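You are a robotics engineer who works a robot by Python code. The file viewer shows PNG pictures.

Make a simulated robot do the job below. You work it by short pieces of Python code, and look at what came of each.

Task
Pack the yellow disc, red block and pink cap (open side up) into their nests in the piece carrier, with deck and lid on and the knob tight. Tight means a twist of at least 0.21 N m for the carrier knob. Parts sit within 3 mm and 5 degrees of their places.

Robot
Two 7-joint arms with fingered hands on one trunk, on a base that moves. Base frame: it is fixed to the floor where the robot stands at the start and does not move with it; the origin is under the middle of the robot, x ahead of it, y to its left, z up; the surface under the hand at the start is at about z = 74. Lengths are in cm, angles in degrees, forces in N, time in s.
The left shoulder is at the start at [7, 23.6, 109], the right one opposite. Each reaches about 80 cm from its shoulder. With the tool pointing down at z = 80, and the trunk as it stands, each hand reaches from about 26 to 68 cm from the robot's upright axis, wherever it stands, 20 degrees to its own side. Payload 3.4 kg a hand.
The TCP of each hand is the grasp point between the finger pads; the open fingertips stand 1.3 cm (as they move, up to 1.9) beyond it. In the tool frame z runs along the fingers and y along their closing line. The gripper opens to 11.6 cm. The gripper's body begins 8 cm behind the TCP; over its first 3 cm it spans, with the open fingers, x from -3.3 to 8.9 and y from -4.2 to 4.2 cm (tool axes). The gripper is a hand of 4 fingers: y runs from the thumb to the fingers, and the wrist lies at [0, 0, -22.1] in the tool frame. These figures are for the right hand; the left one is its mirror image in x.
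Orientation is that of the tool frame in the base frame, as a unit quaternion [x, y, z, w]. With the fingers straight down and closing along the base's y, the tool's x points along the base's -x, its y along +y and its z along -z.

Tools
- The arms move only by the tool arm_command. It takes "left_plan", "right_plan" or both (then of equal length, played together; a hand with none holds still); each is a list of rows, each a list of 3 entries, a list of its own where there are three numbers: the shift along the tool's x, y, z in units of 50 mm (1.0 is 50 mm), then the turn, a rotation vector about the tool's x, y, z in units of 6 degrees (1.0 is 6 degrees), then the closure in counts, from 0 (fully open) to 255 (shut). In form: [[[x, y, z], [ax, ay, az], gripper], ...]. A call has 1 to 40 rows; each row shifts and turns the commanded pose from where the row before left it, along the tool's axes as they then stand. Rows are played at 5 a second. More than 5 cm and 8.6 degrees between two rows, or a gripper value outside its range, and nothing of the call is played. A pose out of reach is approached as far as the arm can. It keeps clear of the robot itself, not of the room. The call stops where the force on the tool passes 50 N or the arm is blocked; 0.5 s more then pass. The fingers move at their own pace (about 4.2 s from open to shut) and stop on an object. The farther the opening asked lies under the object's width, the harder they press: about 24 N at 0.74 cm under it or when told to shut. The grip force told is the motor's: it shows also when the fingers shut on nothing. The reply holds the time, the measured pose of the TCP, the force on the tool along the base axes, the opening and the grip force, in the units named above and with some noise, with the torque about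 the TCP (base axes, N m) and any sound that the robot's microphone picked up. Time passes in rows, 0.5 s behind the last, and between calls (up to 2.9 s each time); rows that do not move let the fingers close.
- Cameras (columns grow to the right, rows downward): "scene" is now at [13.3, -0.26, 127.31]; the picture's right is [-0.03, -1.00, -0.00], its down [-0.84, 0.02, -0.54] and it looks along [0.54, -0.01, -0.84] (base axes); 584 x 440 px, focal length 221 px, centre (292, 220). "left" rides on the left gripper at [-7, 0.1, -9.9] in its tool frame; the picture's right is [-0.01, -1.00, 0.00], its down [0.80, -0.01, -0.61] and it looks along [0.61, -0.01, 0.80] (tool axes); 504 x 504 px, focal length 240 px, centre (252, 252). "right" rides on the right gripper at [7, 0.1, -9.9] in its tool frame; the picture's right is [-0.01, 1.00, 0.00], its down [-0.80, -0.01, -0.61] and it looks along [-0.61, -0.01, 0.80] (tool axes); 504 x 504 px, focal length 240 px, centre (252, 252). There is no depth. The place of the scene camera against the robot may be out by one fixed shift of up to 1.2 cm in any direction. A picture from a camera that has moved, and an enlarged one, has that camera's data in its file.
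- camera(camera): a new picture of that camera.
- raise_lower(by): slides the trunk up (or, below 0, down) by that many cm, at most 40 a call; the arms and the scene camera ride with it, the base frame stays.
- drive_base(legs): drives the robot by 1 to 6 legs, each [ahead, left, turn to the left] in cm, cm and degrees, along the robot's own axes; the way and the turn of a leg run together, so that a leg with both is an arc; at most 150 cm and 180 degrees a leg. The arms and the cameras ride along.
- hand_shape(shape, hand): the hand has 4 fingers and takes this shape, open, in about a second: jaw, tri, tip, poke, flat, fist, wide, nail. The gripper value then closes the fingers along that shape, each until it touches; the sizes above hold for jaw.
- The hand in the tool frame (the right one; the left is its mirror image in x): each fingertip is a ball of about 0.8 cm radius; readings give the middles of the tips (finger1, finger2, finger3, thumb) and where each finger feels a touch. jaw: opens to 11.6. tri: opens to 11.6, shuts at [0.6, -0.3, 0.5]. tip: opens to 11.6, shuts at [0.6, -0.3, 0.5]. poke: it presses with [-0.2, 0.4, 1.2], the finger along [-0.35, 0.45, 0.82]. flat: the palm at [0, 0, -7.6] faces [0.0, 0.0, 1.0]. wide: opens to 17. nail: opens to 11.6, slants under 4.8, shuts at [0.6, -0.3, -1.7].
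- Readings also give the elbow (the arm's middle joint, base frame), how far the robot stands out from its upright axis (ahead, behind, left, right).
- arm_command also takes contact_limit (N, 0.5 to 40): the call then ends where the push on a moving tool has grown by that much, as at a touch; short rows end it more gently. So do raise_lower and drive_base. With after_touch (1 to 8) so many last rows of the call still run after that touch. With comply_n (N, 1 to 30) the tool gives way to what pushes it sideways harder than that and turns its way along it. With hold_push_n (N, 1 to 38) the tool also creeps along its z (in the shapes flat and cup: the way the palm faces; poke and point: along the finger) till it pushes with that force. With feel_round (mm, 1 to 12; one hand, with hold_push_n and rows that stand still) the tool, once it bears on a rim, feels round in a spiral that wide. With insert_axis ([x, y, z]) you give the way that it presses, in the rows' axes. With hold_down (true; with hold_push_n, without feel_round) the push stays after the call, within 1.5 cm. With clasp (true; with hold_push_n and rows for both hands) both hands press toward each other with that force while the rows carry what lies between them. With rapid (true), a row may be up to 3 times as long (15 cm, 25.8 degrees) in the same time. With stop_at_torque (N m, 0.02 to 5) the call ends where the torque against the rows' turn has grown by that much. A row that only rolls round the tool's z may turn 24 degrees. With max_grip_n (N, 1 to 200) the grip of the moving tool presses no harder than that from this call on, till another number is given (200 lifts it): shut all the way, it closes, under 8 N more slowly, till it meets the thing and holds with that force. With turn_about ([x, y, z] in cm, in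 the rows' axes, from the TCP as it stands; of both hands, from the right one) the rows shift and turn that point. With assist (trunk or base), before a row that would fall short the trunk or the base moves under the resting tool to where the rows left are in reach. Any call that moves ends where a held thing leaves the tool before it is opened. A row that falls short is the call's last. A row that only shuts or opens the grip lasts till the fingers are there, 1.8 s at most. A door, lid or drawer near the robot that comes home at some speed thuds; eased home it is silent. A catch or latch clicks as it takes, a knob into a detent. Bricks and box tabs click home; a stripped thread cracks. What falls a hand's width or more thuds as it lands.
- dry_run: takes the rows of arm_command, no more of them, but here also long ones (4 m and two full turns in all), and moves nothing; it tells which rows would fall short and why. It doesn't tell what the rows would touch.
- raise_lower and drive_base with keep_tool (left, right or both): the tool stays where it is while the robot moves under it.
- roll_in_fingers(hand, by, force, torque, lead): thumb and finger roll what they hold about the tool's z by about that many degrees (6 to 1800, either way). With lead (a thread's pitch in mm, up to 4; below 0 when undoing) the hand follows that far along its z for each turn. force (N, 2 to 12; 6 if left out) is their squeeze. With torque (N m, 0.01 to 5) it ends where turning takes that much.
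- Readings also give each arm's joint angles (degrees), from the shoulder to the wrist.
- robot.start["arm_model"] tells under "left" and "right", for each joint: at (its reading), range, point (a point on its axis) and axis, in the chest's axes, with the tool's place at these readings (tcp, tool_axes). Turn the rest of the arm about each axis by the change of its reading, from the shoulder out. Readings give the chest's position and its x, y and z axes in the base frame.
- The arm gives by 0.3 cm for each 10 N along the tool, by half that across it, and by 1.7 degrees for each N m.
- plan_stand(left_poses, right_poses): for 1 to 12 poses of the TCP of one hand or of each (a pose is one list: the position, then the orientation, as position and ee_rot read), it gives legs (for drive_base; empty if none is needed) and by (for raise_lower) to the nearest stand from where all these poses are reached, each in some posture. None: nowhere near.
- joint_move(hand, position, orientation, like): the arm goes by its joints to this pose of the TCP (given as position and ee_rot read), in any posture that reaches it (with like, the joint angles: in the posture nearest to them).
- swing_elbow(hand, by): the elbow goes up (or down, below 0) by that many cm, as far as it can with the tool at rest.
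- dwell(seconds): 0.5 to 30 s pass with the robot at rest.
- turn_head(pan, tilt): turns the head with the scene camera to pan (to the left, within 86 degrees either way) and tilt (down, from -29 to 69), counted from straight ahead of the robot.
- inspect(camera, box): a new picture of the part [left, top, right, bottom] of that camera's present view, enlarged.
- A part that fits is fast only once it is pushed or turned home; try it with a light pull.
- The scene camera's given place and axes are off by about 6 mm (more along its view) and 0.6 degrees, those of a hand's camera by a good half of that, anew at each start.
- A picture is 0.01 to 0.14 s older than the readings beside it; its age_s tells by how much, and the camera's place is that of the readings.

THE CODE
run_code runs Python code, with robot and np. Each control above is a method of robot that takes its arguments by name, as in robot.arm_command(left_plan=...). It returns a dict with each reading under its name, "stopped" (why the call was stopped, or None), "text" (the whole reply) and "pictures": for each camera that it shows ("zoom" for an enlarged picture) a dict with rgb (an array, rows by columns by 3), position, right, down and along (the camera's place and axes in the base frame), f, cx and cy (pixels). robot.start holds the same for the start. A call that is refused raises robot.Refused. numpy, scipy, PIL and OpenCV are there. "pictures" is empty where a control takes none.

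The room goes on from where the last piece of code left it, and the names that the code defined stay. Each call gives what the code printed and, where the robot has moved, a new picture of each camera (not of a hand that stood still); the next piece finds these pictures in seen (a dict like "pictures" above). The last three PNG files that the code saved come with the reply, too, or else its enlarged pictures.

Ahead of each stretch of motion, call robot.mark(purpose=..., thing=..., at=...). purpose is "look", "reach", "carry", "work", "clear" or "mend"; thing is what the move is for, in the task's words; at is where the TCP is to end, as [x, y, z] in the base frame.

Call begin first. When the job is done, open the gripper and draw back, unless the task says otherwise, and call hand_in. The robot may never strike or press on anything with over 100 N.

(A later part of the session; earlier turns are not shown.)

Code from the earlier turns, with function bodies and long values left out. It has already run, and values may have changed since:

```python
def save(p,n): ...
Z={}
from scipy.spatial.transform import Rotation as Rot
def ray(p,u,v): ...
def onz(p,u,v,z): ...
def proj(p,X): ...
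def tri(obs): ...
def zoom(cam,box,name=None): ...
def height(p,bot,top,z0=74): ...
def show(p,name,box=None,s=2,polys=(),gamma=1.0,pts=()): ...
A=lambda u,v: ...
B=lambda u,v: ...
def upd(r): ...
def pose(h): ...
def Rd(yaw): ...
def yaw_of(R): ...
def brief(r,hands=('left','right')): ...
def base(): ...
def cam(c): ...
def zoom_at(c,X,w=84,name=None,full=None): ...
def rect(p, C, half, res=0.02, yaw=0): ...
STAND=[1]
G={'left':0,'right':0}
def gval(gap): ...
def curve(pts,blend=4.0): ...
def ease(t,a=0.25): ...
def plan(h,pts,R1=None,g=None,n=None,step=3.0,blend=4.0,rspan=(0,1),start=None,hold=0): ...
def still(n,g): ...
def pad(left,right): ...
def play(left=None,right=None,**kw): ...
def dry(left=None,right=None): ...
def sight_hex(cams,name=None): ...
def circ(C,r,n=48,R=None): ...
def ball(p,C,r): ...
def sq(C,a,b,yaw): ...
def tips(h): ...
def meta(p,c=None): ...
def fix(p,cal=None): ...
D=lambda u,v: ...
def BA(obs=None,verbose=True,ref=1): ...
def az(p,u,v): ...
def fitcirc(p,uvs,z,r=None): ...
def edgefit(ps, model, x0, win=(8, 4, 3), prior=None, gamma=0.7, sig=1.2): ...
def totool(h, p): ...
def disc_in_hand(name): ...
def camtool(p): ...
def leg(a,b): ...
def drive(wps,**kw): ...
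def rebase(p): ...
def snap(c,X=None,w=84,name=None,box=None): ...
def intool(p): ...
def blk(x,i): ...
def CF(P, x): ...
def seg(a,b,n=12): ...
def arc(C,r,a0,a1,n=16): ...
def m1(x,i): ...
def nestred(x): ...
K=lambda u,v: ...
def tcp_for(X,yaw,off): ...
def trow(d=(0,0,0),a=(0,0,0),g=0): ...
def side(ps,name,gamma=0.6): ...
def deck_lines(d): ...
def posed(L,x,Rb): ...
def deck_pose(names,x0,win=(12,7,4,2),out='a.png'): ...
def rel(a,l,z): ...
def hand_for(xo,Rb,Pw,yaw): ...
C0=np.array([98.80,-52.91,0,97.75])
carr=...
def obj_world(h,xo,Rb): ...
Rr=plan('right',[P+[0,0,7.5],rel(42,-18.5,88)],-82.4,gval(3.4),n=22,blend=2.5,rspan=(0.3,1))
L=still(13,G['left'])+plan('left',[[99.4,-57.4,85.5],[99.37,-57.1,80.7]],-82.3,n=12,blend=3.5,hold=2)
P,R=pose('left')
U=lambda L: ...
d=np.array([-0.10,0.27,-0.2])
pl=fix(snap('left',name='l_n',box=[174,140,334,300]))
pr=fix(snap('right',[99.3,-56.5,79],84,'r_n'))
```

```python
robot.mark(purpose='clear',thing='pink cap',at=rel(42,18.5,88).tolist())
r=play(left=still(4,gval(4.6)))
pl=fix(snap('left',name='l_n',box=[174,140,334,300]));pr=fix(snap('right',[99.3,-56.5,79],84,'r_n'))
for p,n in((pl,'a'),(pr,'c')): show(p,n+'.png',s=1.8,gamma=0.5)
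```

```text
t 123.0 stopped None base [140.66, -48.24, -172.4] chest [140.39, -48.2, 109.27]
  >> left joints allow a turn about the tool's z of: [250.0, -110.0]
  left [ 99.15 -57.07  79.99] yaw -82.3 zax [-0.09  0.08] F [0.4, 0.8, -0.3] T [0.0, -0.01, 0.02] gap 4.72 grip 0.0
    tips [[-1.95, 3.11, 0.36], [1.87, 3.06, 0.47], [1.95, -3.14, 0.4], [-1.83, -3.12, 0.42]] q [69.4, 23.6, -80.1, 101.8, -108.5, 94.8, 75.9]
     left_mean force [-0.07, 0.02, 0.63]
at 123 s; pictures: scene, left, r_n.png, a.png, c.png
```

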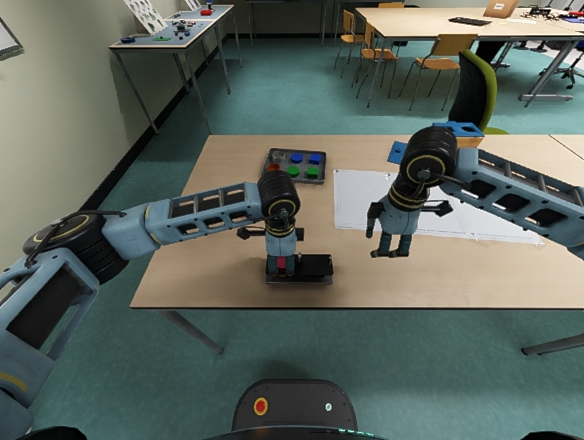

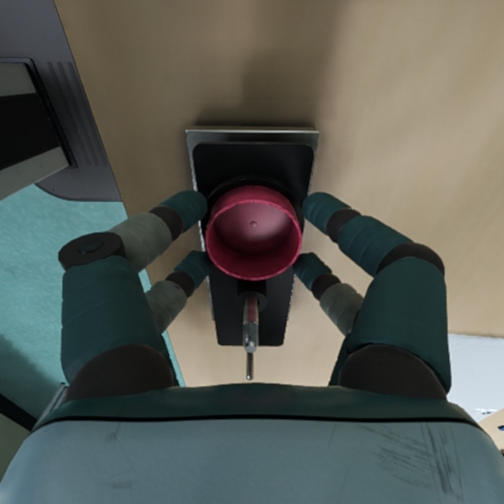

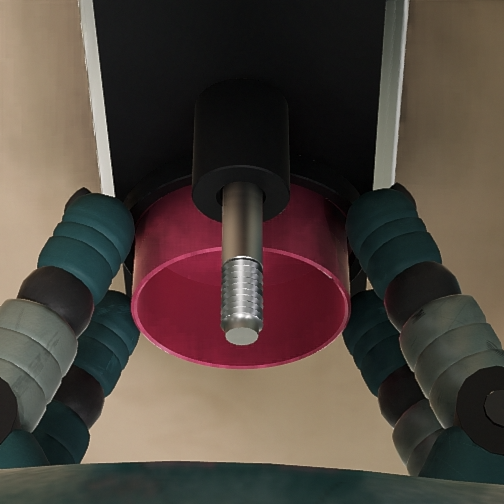

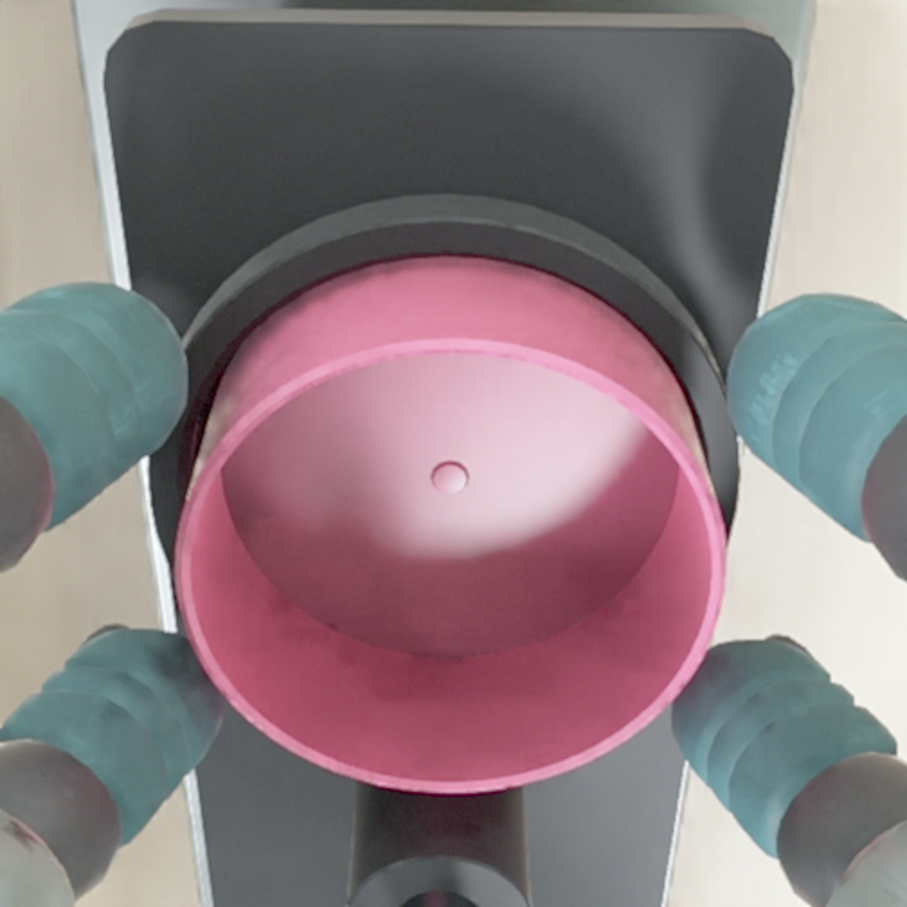

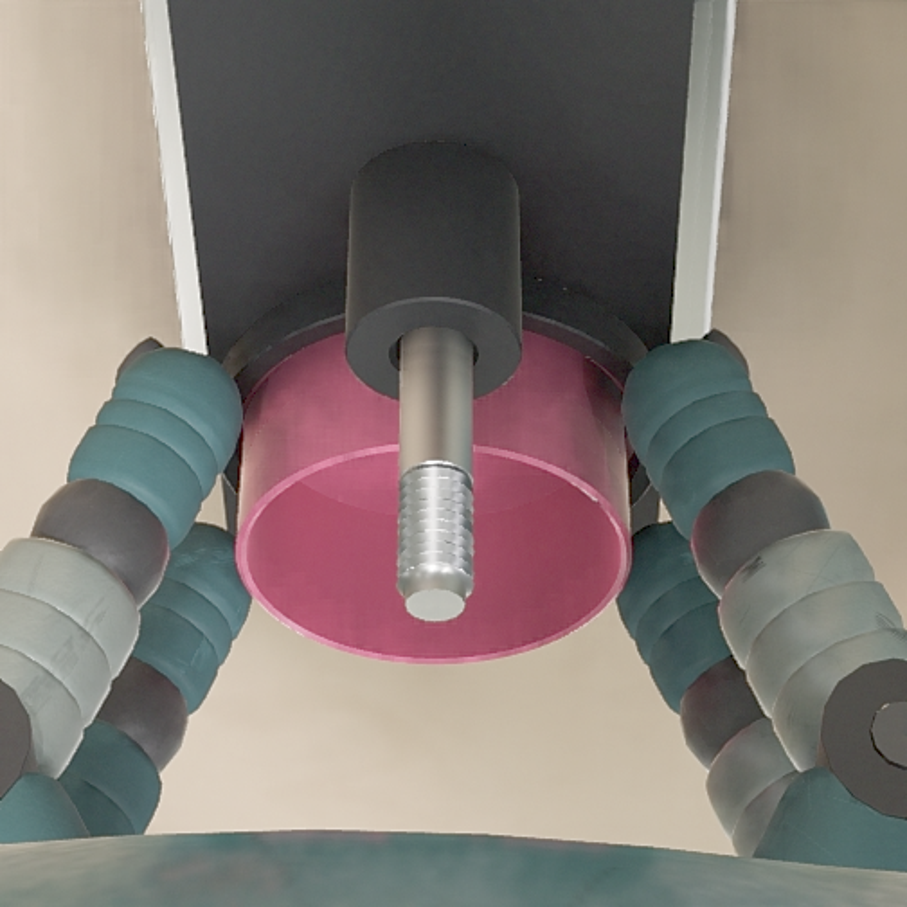

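```python
pl2=fix(snap('left',name='l_n2',box=[190,270,310,390]))
print('rim near post',tri([(pl,449/1.8,794/1.8),(pr,435/1.8,443/1.8)]),'rim far',tri([(pl,450/1.8,338/1.8),(pr,433/1.8,664/1.8)]))
print('boss edge',tri([(pl,436/1.8,856/1.8),(pr,433/1.8,403/1.8)]))
print('sides',tri([(pl,175/1.8,570/1.8),(pr,633/1.8,555/1.8)]),tri([(pl,726/1.8,570/1.8),(pr,236/1.8,555/1.8)]))
for z in (79.9,80.0,80.1): print(fitcirc(pl,U([(175,570),(726,570),(450,338),(449,794)]),z))
```

```text
rim near post (array([ 98.88, -54.7 ,  80.1 ]), array([0.01, 0.01])) rim far (array([ 99.52, -59.58,  80.06]), array([0.1, 0.1]))
boss edge (array([ 98.82, -53.85,  80.15]), array([0.07, 0.07]))
sides (array([101.66, -56.96,  79.96]), array([0.05, 0.05])) (array([ 96.76, -57.63,  79.91]), array([0.04, 0.04]))
(array([ 99.22, -57.  ,  79.9 ]), np.float64(2.5112877733623478), np.float64(0.014099177221272186))
(array([ 99.23, -57.07,  80.  ]), np.float64(2.4863713365912328), np.float64(0.013959288312971552))
(array([ 99.24, -57.14,  80.1 ]), np.float64(2.461454899820275), np.float64(0.013819399407446475))
at 123 s; pictures: l_n2.png
```

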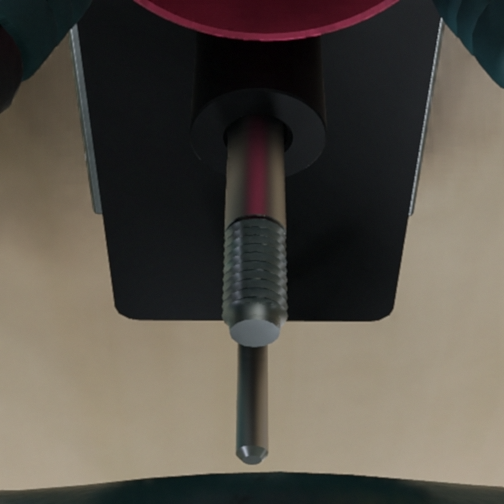

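```python
P,R=pose('left')
r=play(left=plan('left',[P+[0,-0.3,5],rel(42,18.5,88)],g=gval(3.6),n=10))
snap('scene',[98.8,-53,78],84,'s_c4')
b=base()
d=dry(plan('left',[rel(63.5,35.3,75.3)],-108.7-165+b[2]),plan('right',[rel(52,-7.7,75.3)]))
if 'every row' in d['text']:
    robot.mark(purpose='reach',thing='lid and knob',at=[38.4,-15.9,75.7])
    r=drive([[108,2,165]])
    STAND[0]=5
    snap('scene',[37.8,-17.7,75],84,'s_lid');snap('scene',[59.8,22.9,75],84,'s_knob')
```

```text
t 125.6 stopped None base [140.66, -48.24, -172.4] chest [140.42, -48.26, 109.27]
  >> left joints allow a turn about the tool's z of: [230.0, -110.0]
  left [101.62 -72.28  88.07] yaw -82.3 zax [-0.09  0.08] F [-0.1, 0.3, -0.2] T [0.01, 0.02, -0.01] gap 3.56 grip 0.0
    tips [[-1.97, 2.54, 0.61], [1.94, 2.62, 0.5], [1.91, -2.62, 0.47], [-1.8, -2.7, 0.49]] q [72.6, 52.6, -68.6, 117.5, -96.2, 101.0, 62.5]
dry: left hand would fall short: row 13 (row 13: the arm is stretched; short by 0.4 cm and 0.0 degrees; the last pose is in reach with the trunk moved by -5.0 cm; with assist the robot looks for a place from which the rows are in reach)
left fingertips at the last pose, as now bent (base frame): [[85.0, -93.1, 74.7], [84.7, -89.3, 74.7], [79.5, -89.7, 74.7], [79.7, -93.4, 74.7]]
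right fingertips at the last pose, as now bent (base frame): [[90.4, -45.2, 74.8], [90.9, -49.0, 74.9], [85.9, -49.6, 75.0], [85.5, -45.9, 74.9]]
at 126 s; pictures: scene, left, s_c4.png
```

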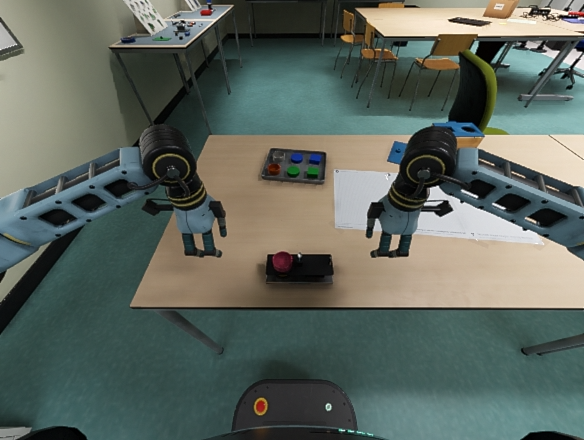

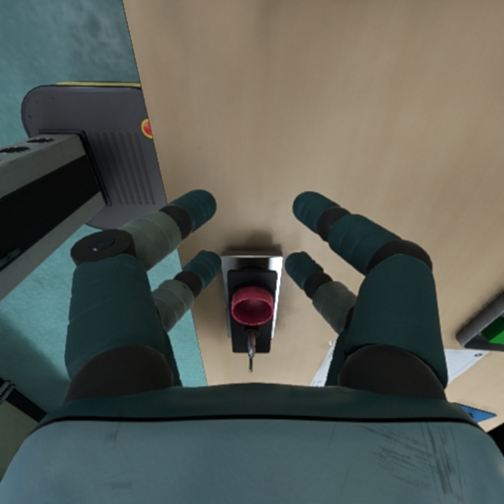

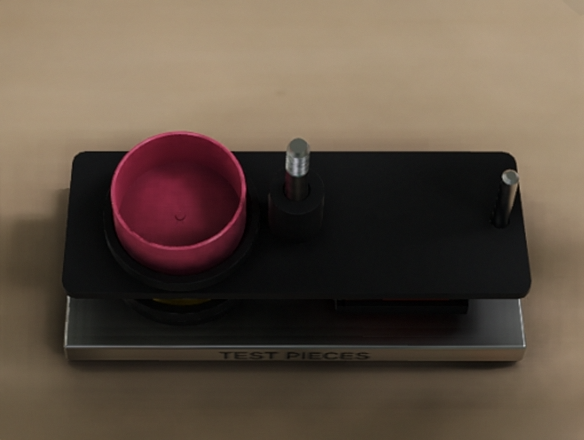

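```python
S=np.array([107.2,1.5,160]);q=Rot.from_euler('z',-S[2],degrees=True).apply([38.4-S[0],-15.9-S[1],0]);print(q)
d=dry(plan('left',[rel(q[0]+1.5,q[1],75.3)],-108.7-S[2]+b[2]),plan('right',[rel(52,-3.5,75.3)]))
if 'every row' in d['text']:
    robot.mark(purpose='reach',thing='lid and knob',at=[38.4,-15.9,75.7])
    r=drive([S])
    STAND[0]=5
    snap('scene',[37.8,-17.7,75],84,'s_lid');snap('scene',[59.8,22.9,75],84,'s_knob')
```

```text
[58.7  39.88  0.  ]
dry: every row is in reach
left fingertips at the last pose, as now bent (base frame): [[89.0, -97.0, 74.7], [88.4, -93.2, 74.7], [83.3, -94.1, 74.7], [83.7, -97.7, 74.7]]
right fingertips at the last pose, as now bent (base frame): [[91.0, -49.4, 74.8], [91.5, -53.1, 74.8], [86.5, -53.8, 75.0], [86.0, -50.1, 74.8]]
legs [[39.0, -46.3, -27.6]]
t 129.1 stopped None base [107.09, 1.16, 159.8] chest [106.96, 1.48, 109.3]
  left [61.37 -1.62 88.07] yaw -110.0 zax [-0.13  0.19] F [-0.2, -0.1, -0.2] T [0.02, -0.01, -0.02] gap 3.56 grip 0.1
    tips [[-1.97, 2.54, 0.61], [1.94, 2.62, 0.5], [1.91, -2.62, 0.47], [-1.8, -2.7, 0.49]] q [72.6, 52.5, -68.7, 117.5, -96.3, 101.1, 62.6]
  right [74.1  33.28 87.86] yaw -110.1 zax [-0.19 -0.13] F [0.9, 0.4, -0.5] T [0.03, -0.01, 0.0] gap 3.5 grip 0.1
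    tips [[1.93, 2.55, 0.61], [-1.9, 2.53, 0.51], [-1.86, -2.56, 0.38], [1.76, -2.56, 0.49]] q [75.6, 53.3, -72.4, 117.4, -95.1, 98.9, 62.3]
at 129 s; pictures: scene, right, left, s_lid.png, s_knob.png
```

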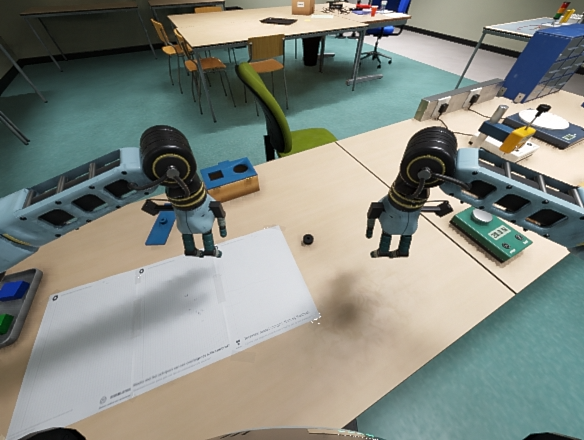

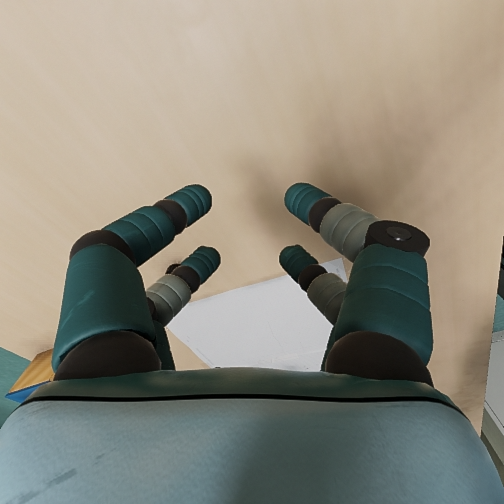

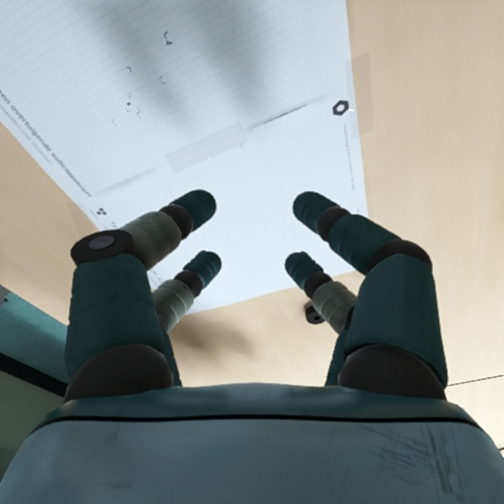

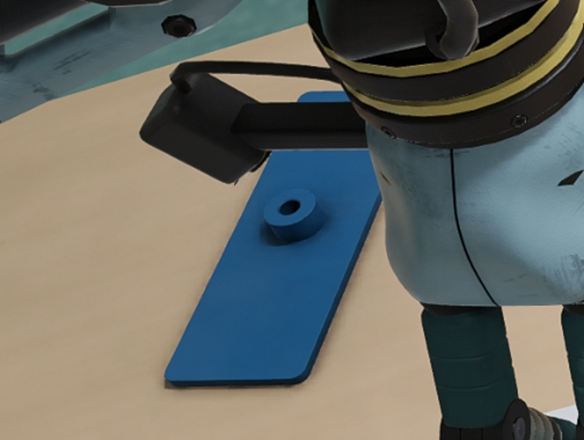

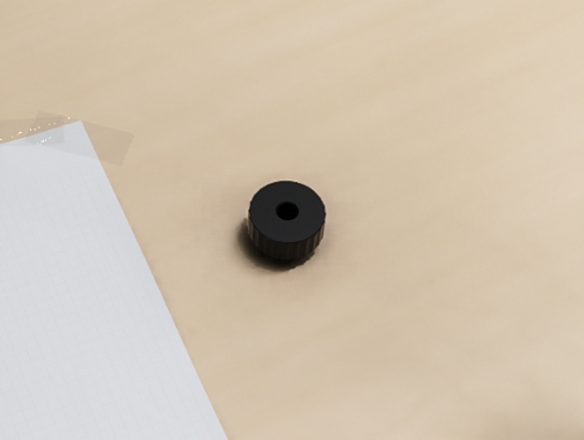

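```python
sl,sk=fix(Z['s_lid']),fix(Z['s_knob'])
Lb,e=tri([(sl,290,207),(fix(Z['r_boss']),259,259)]);print('lid boss',Lb,e)
Kn,e=tri([(sk,287,211),(fix(Z['r_knob']),*K(340,416))]);print('knob',Kn,e)
lk=fix(snap('left',Kn,84,'l_knob2'))
T=tcp_for([Lb[0],Lb[1],77.6],-108.5,[-1.9,0,0])
L=plan('left',[T+[1,0.5,5],T],-108.5,gval(3.6),n=14,hold=1)
Rr=plan('right',[[Kn[0]+0.5,Kn[1]+0.3,83],[Kn[0],Kn[1],78]],-110,gval(3.6),n=14,hold=1)
d=dry(L,Rr)
if 'every row' in d['text']:
    r=play(L,Rr)
    pl=fix(snap('left',name='l_l1',box=[65,10,445,390])); pl2=fix(snap('left',name='l_l2',box=[194,130,314,250]))
    pr=fix(snap('right',name='r_k1',box=[189,150,309,270]))
    show(pl,'a.png',s=2,gamma=0.6);show(pl2,'b.png',s=1.8,gamma=0.6,polys=[circ(Lb,1.1)]+[ball(pl2,t,0.8) for t in tips('left')]);show(pr,'c.png',s=1.8,gamma=0.5,polys=[circ(Kn,1.56)])
```

```text
lid boss [ 37.67 -17.48  75.86] [0.09 0.09]
knob [59.72 22.77 75.51] [0.09 0.09]
dry: every row is in reach
left fingertips at the last pose, as now bent (base frame): [[40.2, -18.1, 77.1], [41.4, -14.5, 77.1], [36.5, -12.9, 77.1], [35.2, -16.3, 77.1]]
right fingertips at the last pose, as now bent (base frame): [[62.7, 23.9, 77.5], [61.4, 20.3, 77.5], [56.7, 22.0, 77.6], [58.0, 25.5, 77.5]]
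t 133.1 stopped None base [107.09, 1.16, 159.8] chest [106.75, 1.57, 109.28]
  >> left joints allow a turn about the tool's z of: [180.0, -160.0]
  >> right joints allow a turn about the tool's z of: [120.0, -230.0]
  left [ 38.35 -15.63  77.54] yaw -108.4 zax [-0.16  0.03] F [0.1, -0.8, -0.4] T [0.0, -0.01, -0.02] gap 3.56 grip 0.0
    tips [[-1.97, 2.54, 0.61], [1.94, 2.62, 0.5], [1.91, -2.62, 0.47], [-1.8, -2.7, 0.49]] q [70.8, 42.7, -70.9, 50.8, -104.6, 85.2, 8.0]
  right [59.69 23.1  78.06] yaw -110.1 zax [-0.19 -0.13] F [0.7, -0.3, 0.7] T [0.02, -0.02, 0.02] gap 3.65 grip 0.2
    tips [[1.86, 2.59, 0.46], [-1.88, 2.59, 0.49], [-1.86, -2.56, 0.38], [1.9, -2.65, 0.5]] q [72.9, 15.7, -81.7, 74.7, -107.0, 88.6, 57.9]
at 133 s; pictures: scene, right, left, a.png, b.png, c.png
```

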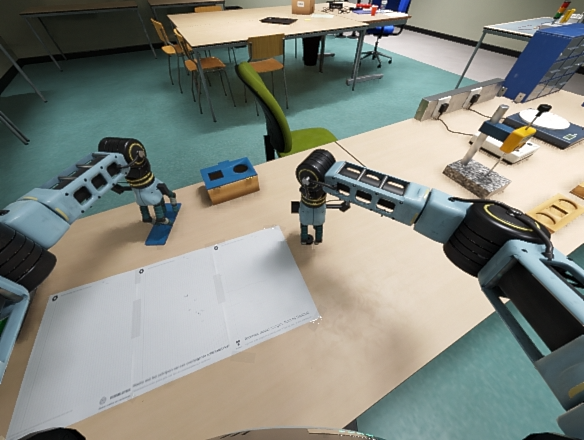

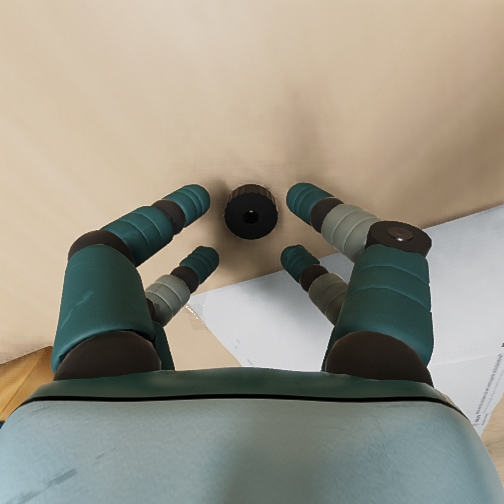

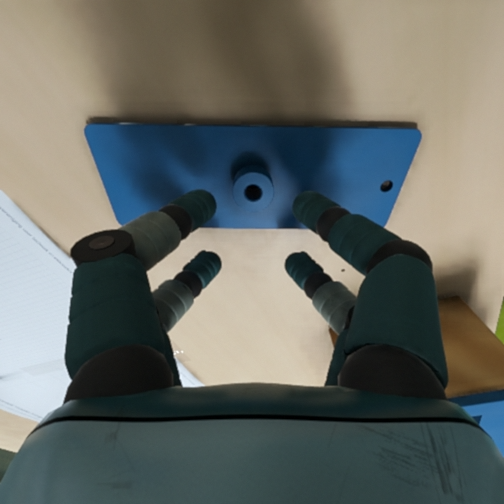

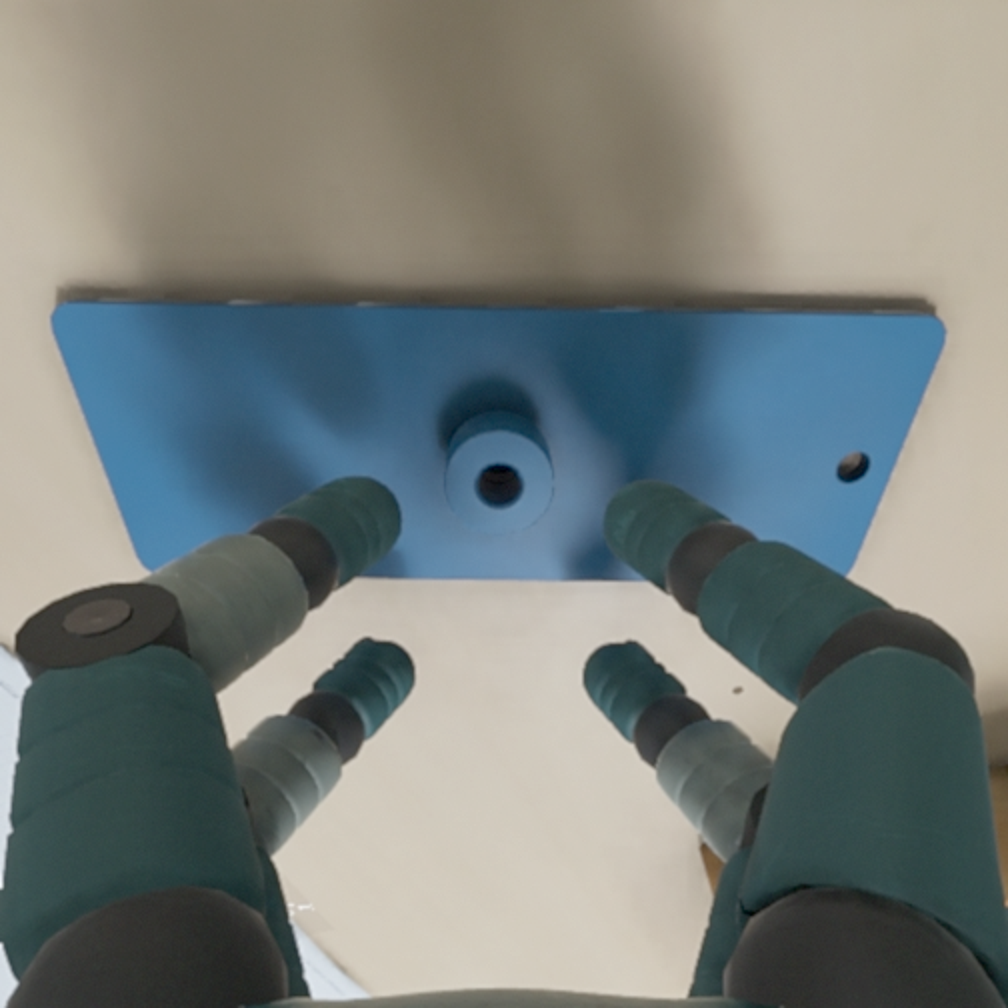

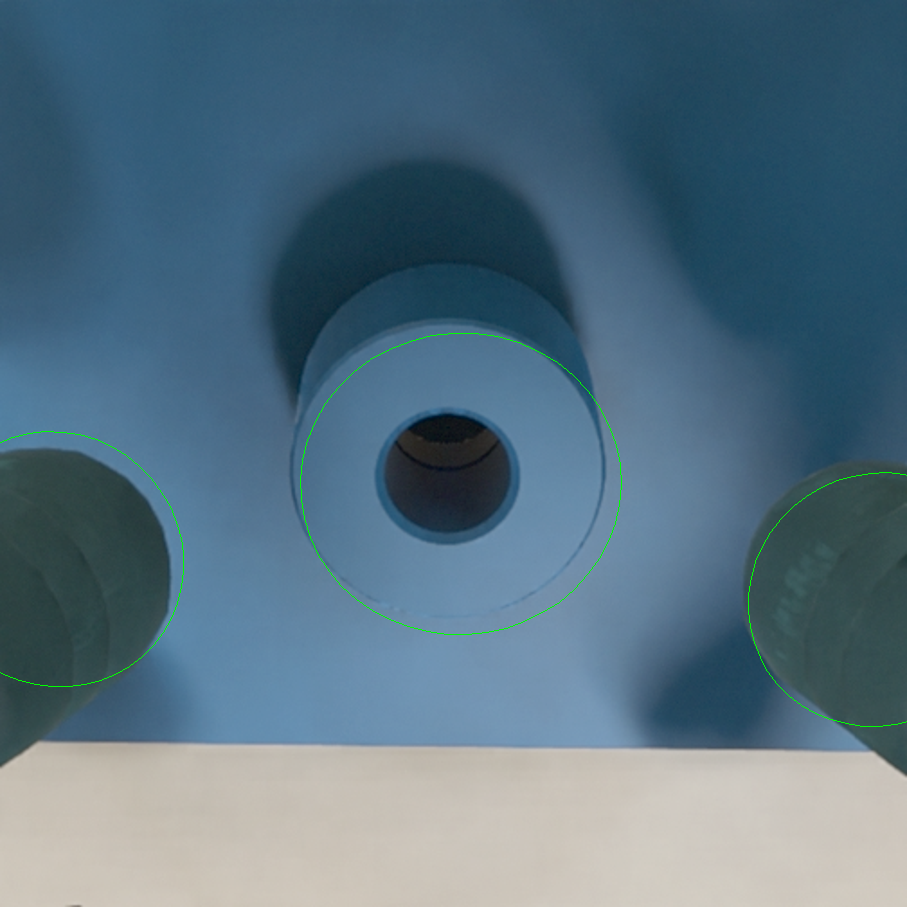

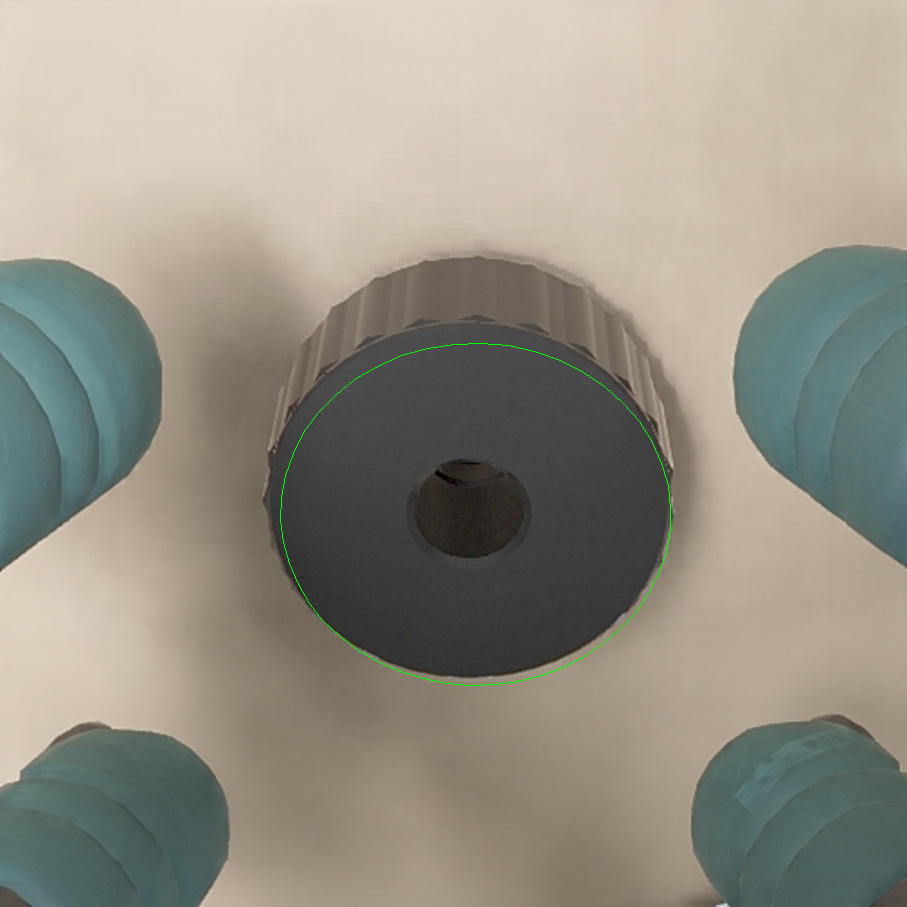

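```python
rk=fix(Z['r_knob'])
for z in(75.5,75.7,75.9,76.1):
    print('knob',z,fitcirc(rk,[K(318,151),K(616,440),K(365,667),K(75,345)],z)[:2],fitcirc(pr,U([(268,505),(671,505),(470,321),(470,678)]),z)[:2],fitcirc(sk,[(249,211),(326,211),(287,181),(287,242)],z)[:2])
print(height(pr,(478/1.8,256/1.8),(478/1.8,315/1.8),74.5))
rl=fix(Z['r_lid']);rb=fix(Z['r_boss'])
for z in(74.4,74.6,74.8):
    C=np.array([onz(rl,*uv,z) for uv in [(262,-4),(404,64),(214,493),(108,458)]])
    D_=np.array([onz(pl,*(np.array(uv)/2),z) for uv in [(87,420),(909,420),(500,308),(500,579)]])
    print('lid',z,np.linalg.norm(C[1]-C[2]).round(2),np.linalg.norm(C[0]-C[1]).round(2),np.linalg.norm(D_[0]-D_[1]).round(2),np.linalg.norm(D_[2]-D_[3]).round(2),(D_[2]+D_[3])/2,onz(pl,853/2,467/2,z))
for z in(75.6,75.8,76.0):
    print('boss',z,fitcirc(rb,[(203,262),(315,256),(262,194),(256,323)],z)[:2],fitcirc(pl2,U([(291,470),(606,470),(448,319),(448,618)]),z)[:2])
print(height(pl2,(448/1.8,262/1.8),(448/1.8,319/1.8),74.6))
show(Z['l_knob2'],'a.png',[170,170,340,340],s=4,gamma=0.5);show(Z['s_knob'],'b.png',[220,160,360,290],s=5,gamma=0.45)
print(pose('left')[0],pose('right')[0])
```

```text
knob 75.5 (array([59.82, 22.82, 75.5 ]), np.float64(1.5889451063912803)) (array([59.71, 22.91, 75.5 ]), np.float64(1.6078674112948472)) (array([59.63, 22.76, 75.5 ]), np.float64(1.600317146216356))
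knob 75.7 (array([59.84, 22.91, 75.7 ]), np.float64(1.5755205926028764)) (array([59.76, 23.01, 75.7 ]), np.float64(1.5825066878836092)) (array([59.76, 22.69, 75.7 ]), np.float64(1.5942898164566255))
knob 75.9 (array([59.86, 23.  , 75.9 ]), np.float64(1.5620960788146945)) (array([59.8 , 23.12, 75.9 ]), np.float64(1.5571459644724037)) (array([59.89, 22.63, 75.9 ]), np.float64(1.5882624866966144))
knob 76.1 (array([59.88, 23.09, 76.1 ]), np.float64(1.5486715650263183)) (array([59.84, 23.22, 76.1 ]), np.float64(1.5317852410611983)) (array([60.02, 22.57, 76.1 ]), np.float64(1.5822351569369049))
(np.float64(1.1194578130026684), array([60.38, 24.48, 74.5 ]), array([ 0., -0.]))
lid 74.4 17.01 5.81 16.88 5.88 [ 37.72 -17.53  74.4 ] [ 30.52 -15.07  74.4 ]
lid 74.6 16.91 5.77 16.63 5.79 [ 37.7 -17.6  74.6] [ 30.61 -15.18  74.6 ]
lid 74.8 16.81 5.74 16.37 5.71 [ 37.68 -17.68  74.8 ] [ 30.7 -15.3  74.8]
boss 75.6 (array([ 37.68, -17.36,  75.6 ]), np.float64(1.0845993776090828)) (array([ 37.75, -17.51,  75.6 ]), np.float64(1.1003884637603867))
boss 75.8 (array([ 37.65, -17.39,  75.8 ]), np.float64(1.0779478267372473)) (array([ 37.72, -17.59,  75.8 ]), np.float64(1.081949783495307))
boss 76.0 (array([ 37.63, -17.43,  76.  ]), np.float64(1.0712962758654128)) (array([ 37.7 , -17.67,  76.  ]), np.float64(1.0635111032301894))
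(np.float64(1.1715474189760187), array([ 37.39, -18.61,  74.6 ]), array([ 0.01, -0.  ]))
[ 38.35 -15.61  77.54] [59.72 23.17 78.  ]
at 133 s; pictures: a.png, b.png
```

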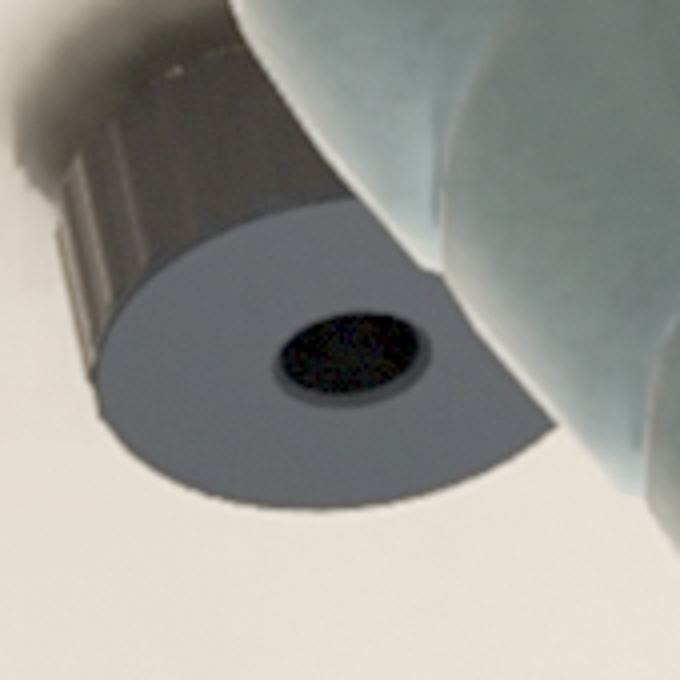

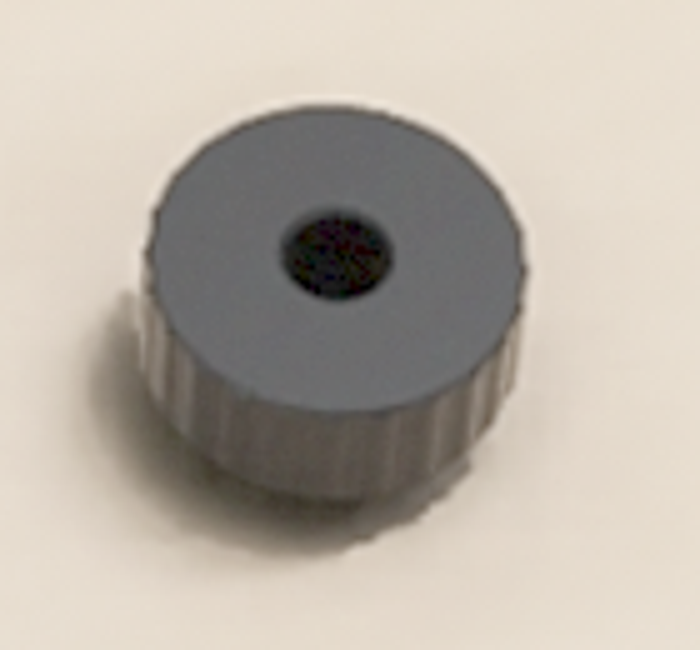

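```python
T=tcp_for([37.73,-17.56,76.3],-108.4,[-1.89,-0.03,0]);R=pose('left')[1]
L=plan('left',[T],g=gval(2.9),n=4)+plan('left',[T-[0,0,0.9]],g=gval(2.9),n=6,start=(T,R),hold=1)
r=play(L,plan('right',[[59.77,23.04,75.55]],g=gval(2.9),n=6),contact_limit=4)
snap('left',name='l_l2',box=[194,145,314,265]);snap('right',name='r_k2',box=[189,170,309,290])
q=fix(intool(Z['l_l2']))
show(q,'b.png',s=1.8,gamma=0.6,polys=[circ([-1.89,0,0.15],1.09),circ([-1.89,0,1.33],1.09)])
q2=fix(intool(Z['r_k2']))
show(q2,'c.png',s=1.8,gamma=0.5,polys=[circ([0,0,-0.2],1.575)])
```

```text
t 135.7 stopped stopped in row 10 (left hand): the force on the tool changed by as much as was asked; the commanded pose now lies on the row's line, as far along as the tool got base [107.09, 1.16, 159.8] chest [106.76, 1.57, 109.27]
  >> left joints allow a turn about the tool's z of: [180.0, -170.0]
  >> right joints allow a turn about the tool's z of: [120.0, -230.0]
  >> stopped in row 10 (left hand): the force on the tool changed by as much as was asked; the commanded pose now lies on the row's line, as far along as the tool got
  left [ 38.3  -15.75  75.79] yaw -108.6 zax [-0.16  0.03] F [0.3, 0.1, 2.3] T [-0.02, -0.03, -0.01] gap 2.99 grip 0.2
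    tips [[-1.89, 2.21, 0.4], [1.93, 2.17, 0.45], [1.93, -2.2, 0.48], [-1.83, -2.2, 0.37]] q [69.4, 41.8, -71.2, 49.1, -104.7, 83.3, 7.2]
     left_touch [[-1.78, 2.41, 1.42], None, None, None]
  right [59.77 22.86 75.52] yaw -110.1 zax [0. 0.] F [0.0, -0.2, 0.3] T [0.03, -0.03, -0.01] gap 2.85 grip 0.0
    tips [[1.91, 2.12, 0.48], [-1.86, 2.18, 0.51], [-1.81, -2.15, 0.45], [1.73, -2.36, 0.55]] q [70.9, 14.7, -83.0, 72.4, -108.4, 86.1, 57.1]
at 136 s; pictures: scene, right, left, r_k2.png, b.png, c.png
```

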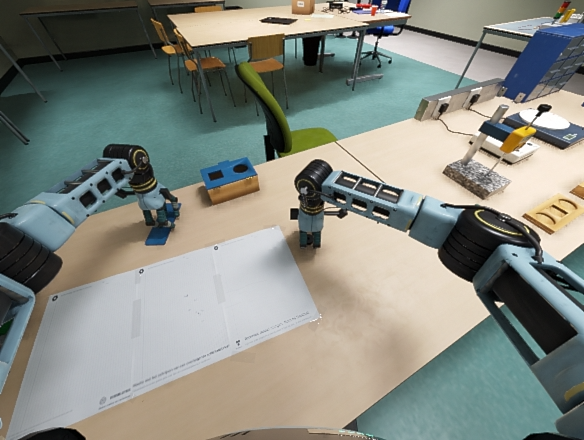

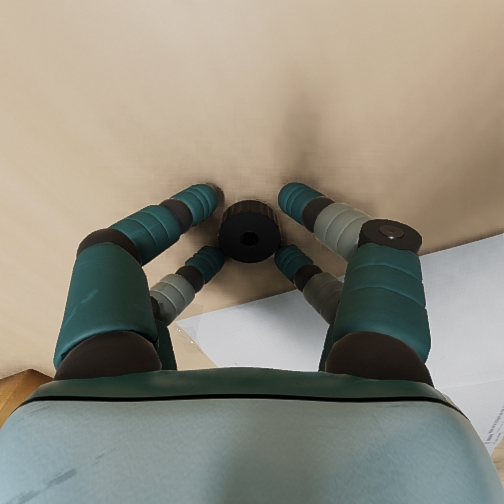

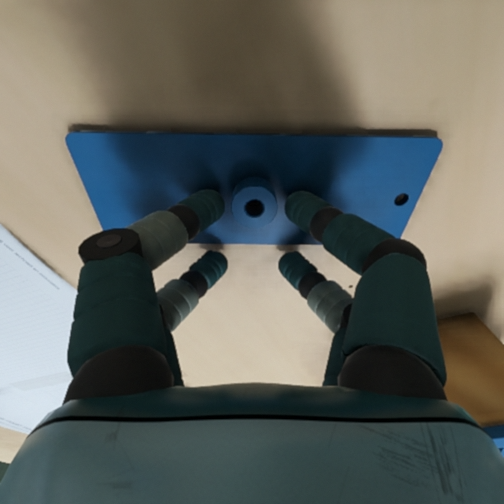

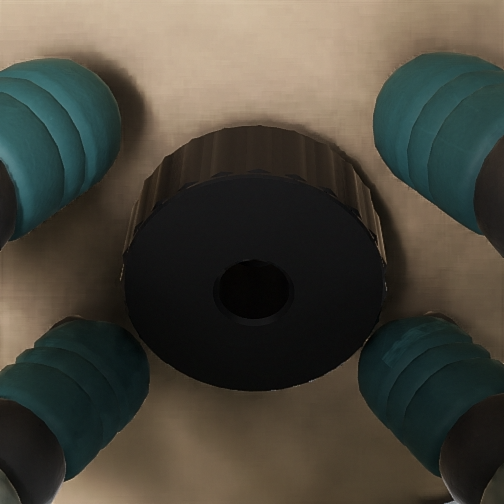

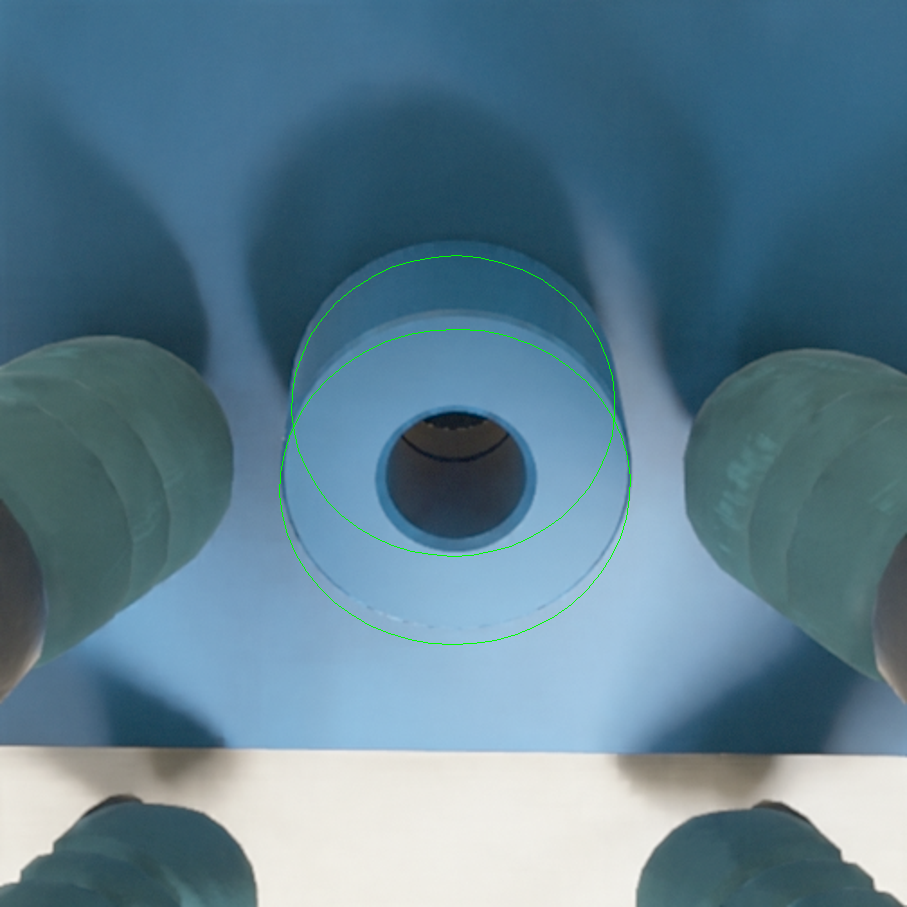

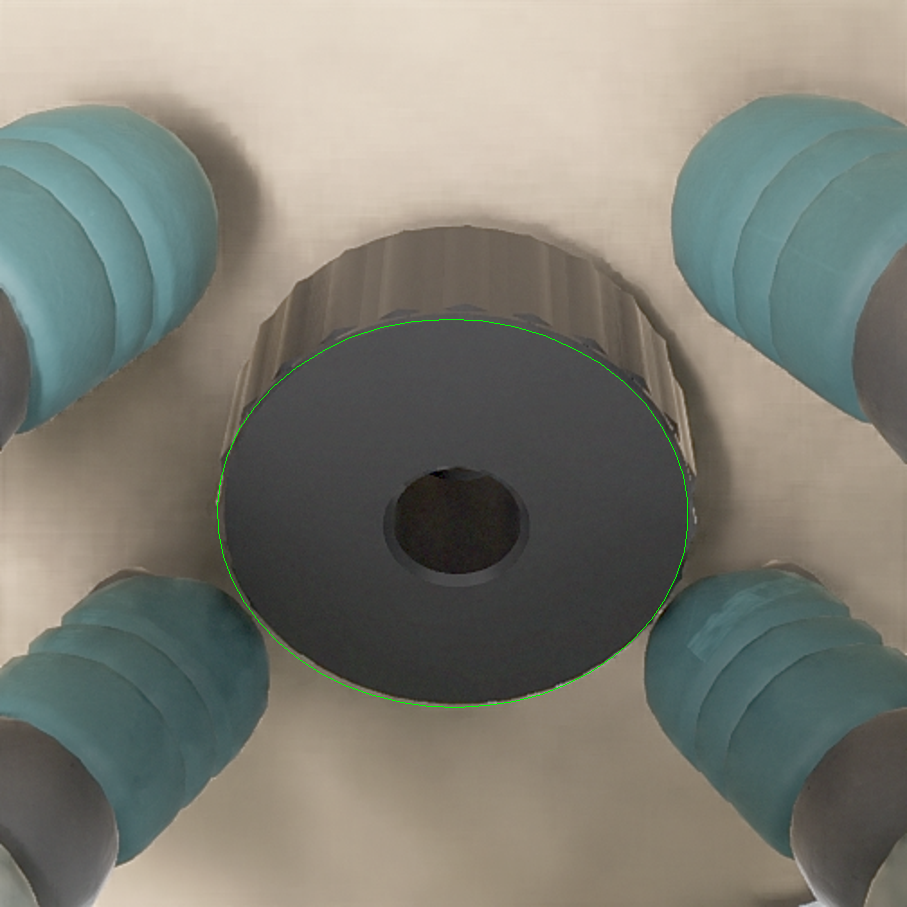

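```python
r=play(left=[trow((-0.04,0,-0.02),g=gval(1.15))]+still(7,gval(1.15)),right=still(8,gval(0.3)),max_grip_n=11)
def trio(k): return snap('left',name='l_la%d'%k,box=[55,10,455,410]),snap('left',name='l_lb%d'%k,box=[194,145,314,265]),snap('right',name='r_k%d'%k,box=[189,170,309,290])
t1=trio(3)
r=play(left=plan('left',[pose('left')[0]+[0,0,1.5]],n=4,hold=3),right=plan('right',[pose('right')[0]+[0,0,1.5]],n=4,hold=3))
t2=trio(4)
for i,n in enumerate('abc'): side([t1[i],t2[i]],n+'.png')
```

```text
t 138.2 stopped None base [107.09, 1.16, 159.8] chest [106.75, 1.57, 109.28]
  >> left joints allow a turn about the tool's z of: [180.0, -170.0]
  >> right joints allow a turn about the tool's z of: [120.0, -230.0]
  left [ 38.31 -15.75  75.78] yaw -108.6 zax [-0.16  0.03] F [-0.6, -0.5, 1.7] T [-0.02, -0.02, 0.02] gap 1.72 grip 5.4
    tips [[-1.97, 1.53, 0.41], [1.88, 0.82, 0.14], [1.87, -0.81, 0.21], [-1.74, -1.7, 0.37]] q [69.4, 41.9, -71.2, 49.2, -104.7, 83.2, 7.2]
     left_mean force [-0.6, 0.35, 1.18]
     left_touch [[-1.89, 1.12, 0.55], None, None, [-1.98, -1.27, 0.48]]
  right [59.77 22.87 75.52] yaw -110.1 zax [0. 0.] F [0.1, 0.3, 0.7] T [0.02, -0.01, 0.01] gap 0.81 grip 10.7
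    tips [[1.9, 0.91, 0.3], [-1.87, 0.86, 0.32], [-1.94, -1.01, 0.27], [1.88, -0.8, 0.3]] q [70.9, 14.7, -83.0, 72.4, -108.4, 86.1, 57.2]
     right_mean force [-0.08, 0.03, 0.02]
     right_touch [[1.32, 0.6, 0.28], [-1.4, 0.7, 0.33], [-1.39, -0.67, 0.27], [1.38, -0.63, 0.34]]
t 140.0 stopped None base [107.09, 1.16, 159.8] chest [106.73, 1.56, 109.28]
  >> left joints allow a turn about the tool's z of: [180.0, -160.0]
  >> right joints allow a turn about the tool's z of: [120.0, -230.0]
  left [ 38.33 -15.58  77.35] yaw -108.6 zax [-0.23  0.12] F [-0.5, 0.4, 0.5] T [-0.04, -0.03, 0.0] gap 1.73 grip 10.9
    tips [[-1.97, 1.53, 0.41], [1.91, 0.56, 0.14], [1.88, -0.65, 0.19], [-1.8, -1.56, 0.41]] q [70.6, 42.8, -70.9, 50.7, -104.5, 85.0, 7.8]
     left_mean force [-0.05, -0.15, -0.63]
     left_touch [[-1.99, 1.16, 0.39], None, None, [-1.96, -1.13, 0.41]]
  right [59.79 22.82 76.94] yaw -110.1 zax [0. 0.] F [0.5, 0.2, 0.6] T [0.04, -0.02, -0.02] gap 0.81 grip 10.9
    tips [[1.9, 0.91, 0.3], [-1.87, 0.86, 0.32], [-1.94, -1.01, 0.27], [1.88, -0.8, 0.3]] q [72.2, 15.2, -82.3, 73.8, -107.5, 87.7, 57.7]
     right_mean force [-0.13, 0.02, -0.03]
     right_touch [[1.36, 0.6, 0.21], [-1.4, 0.77, 0.28], [-1.38, -0.69, 0.32], [1.49, -0.6, 0.37]]
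at 140 s; pictures: scene, right, left, a.png, b.png, c.png
```

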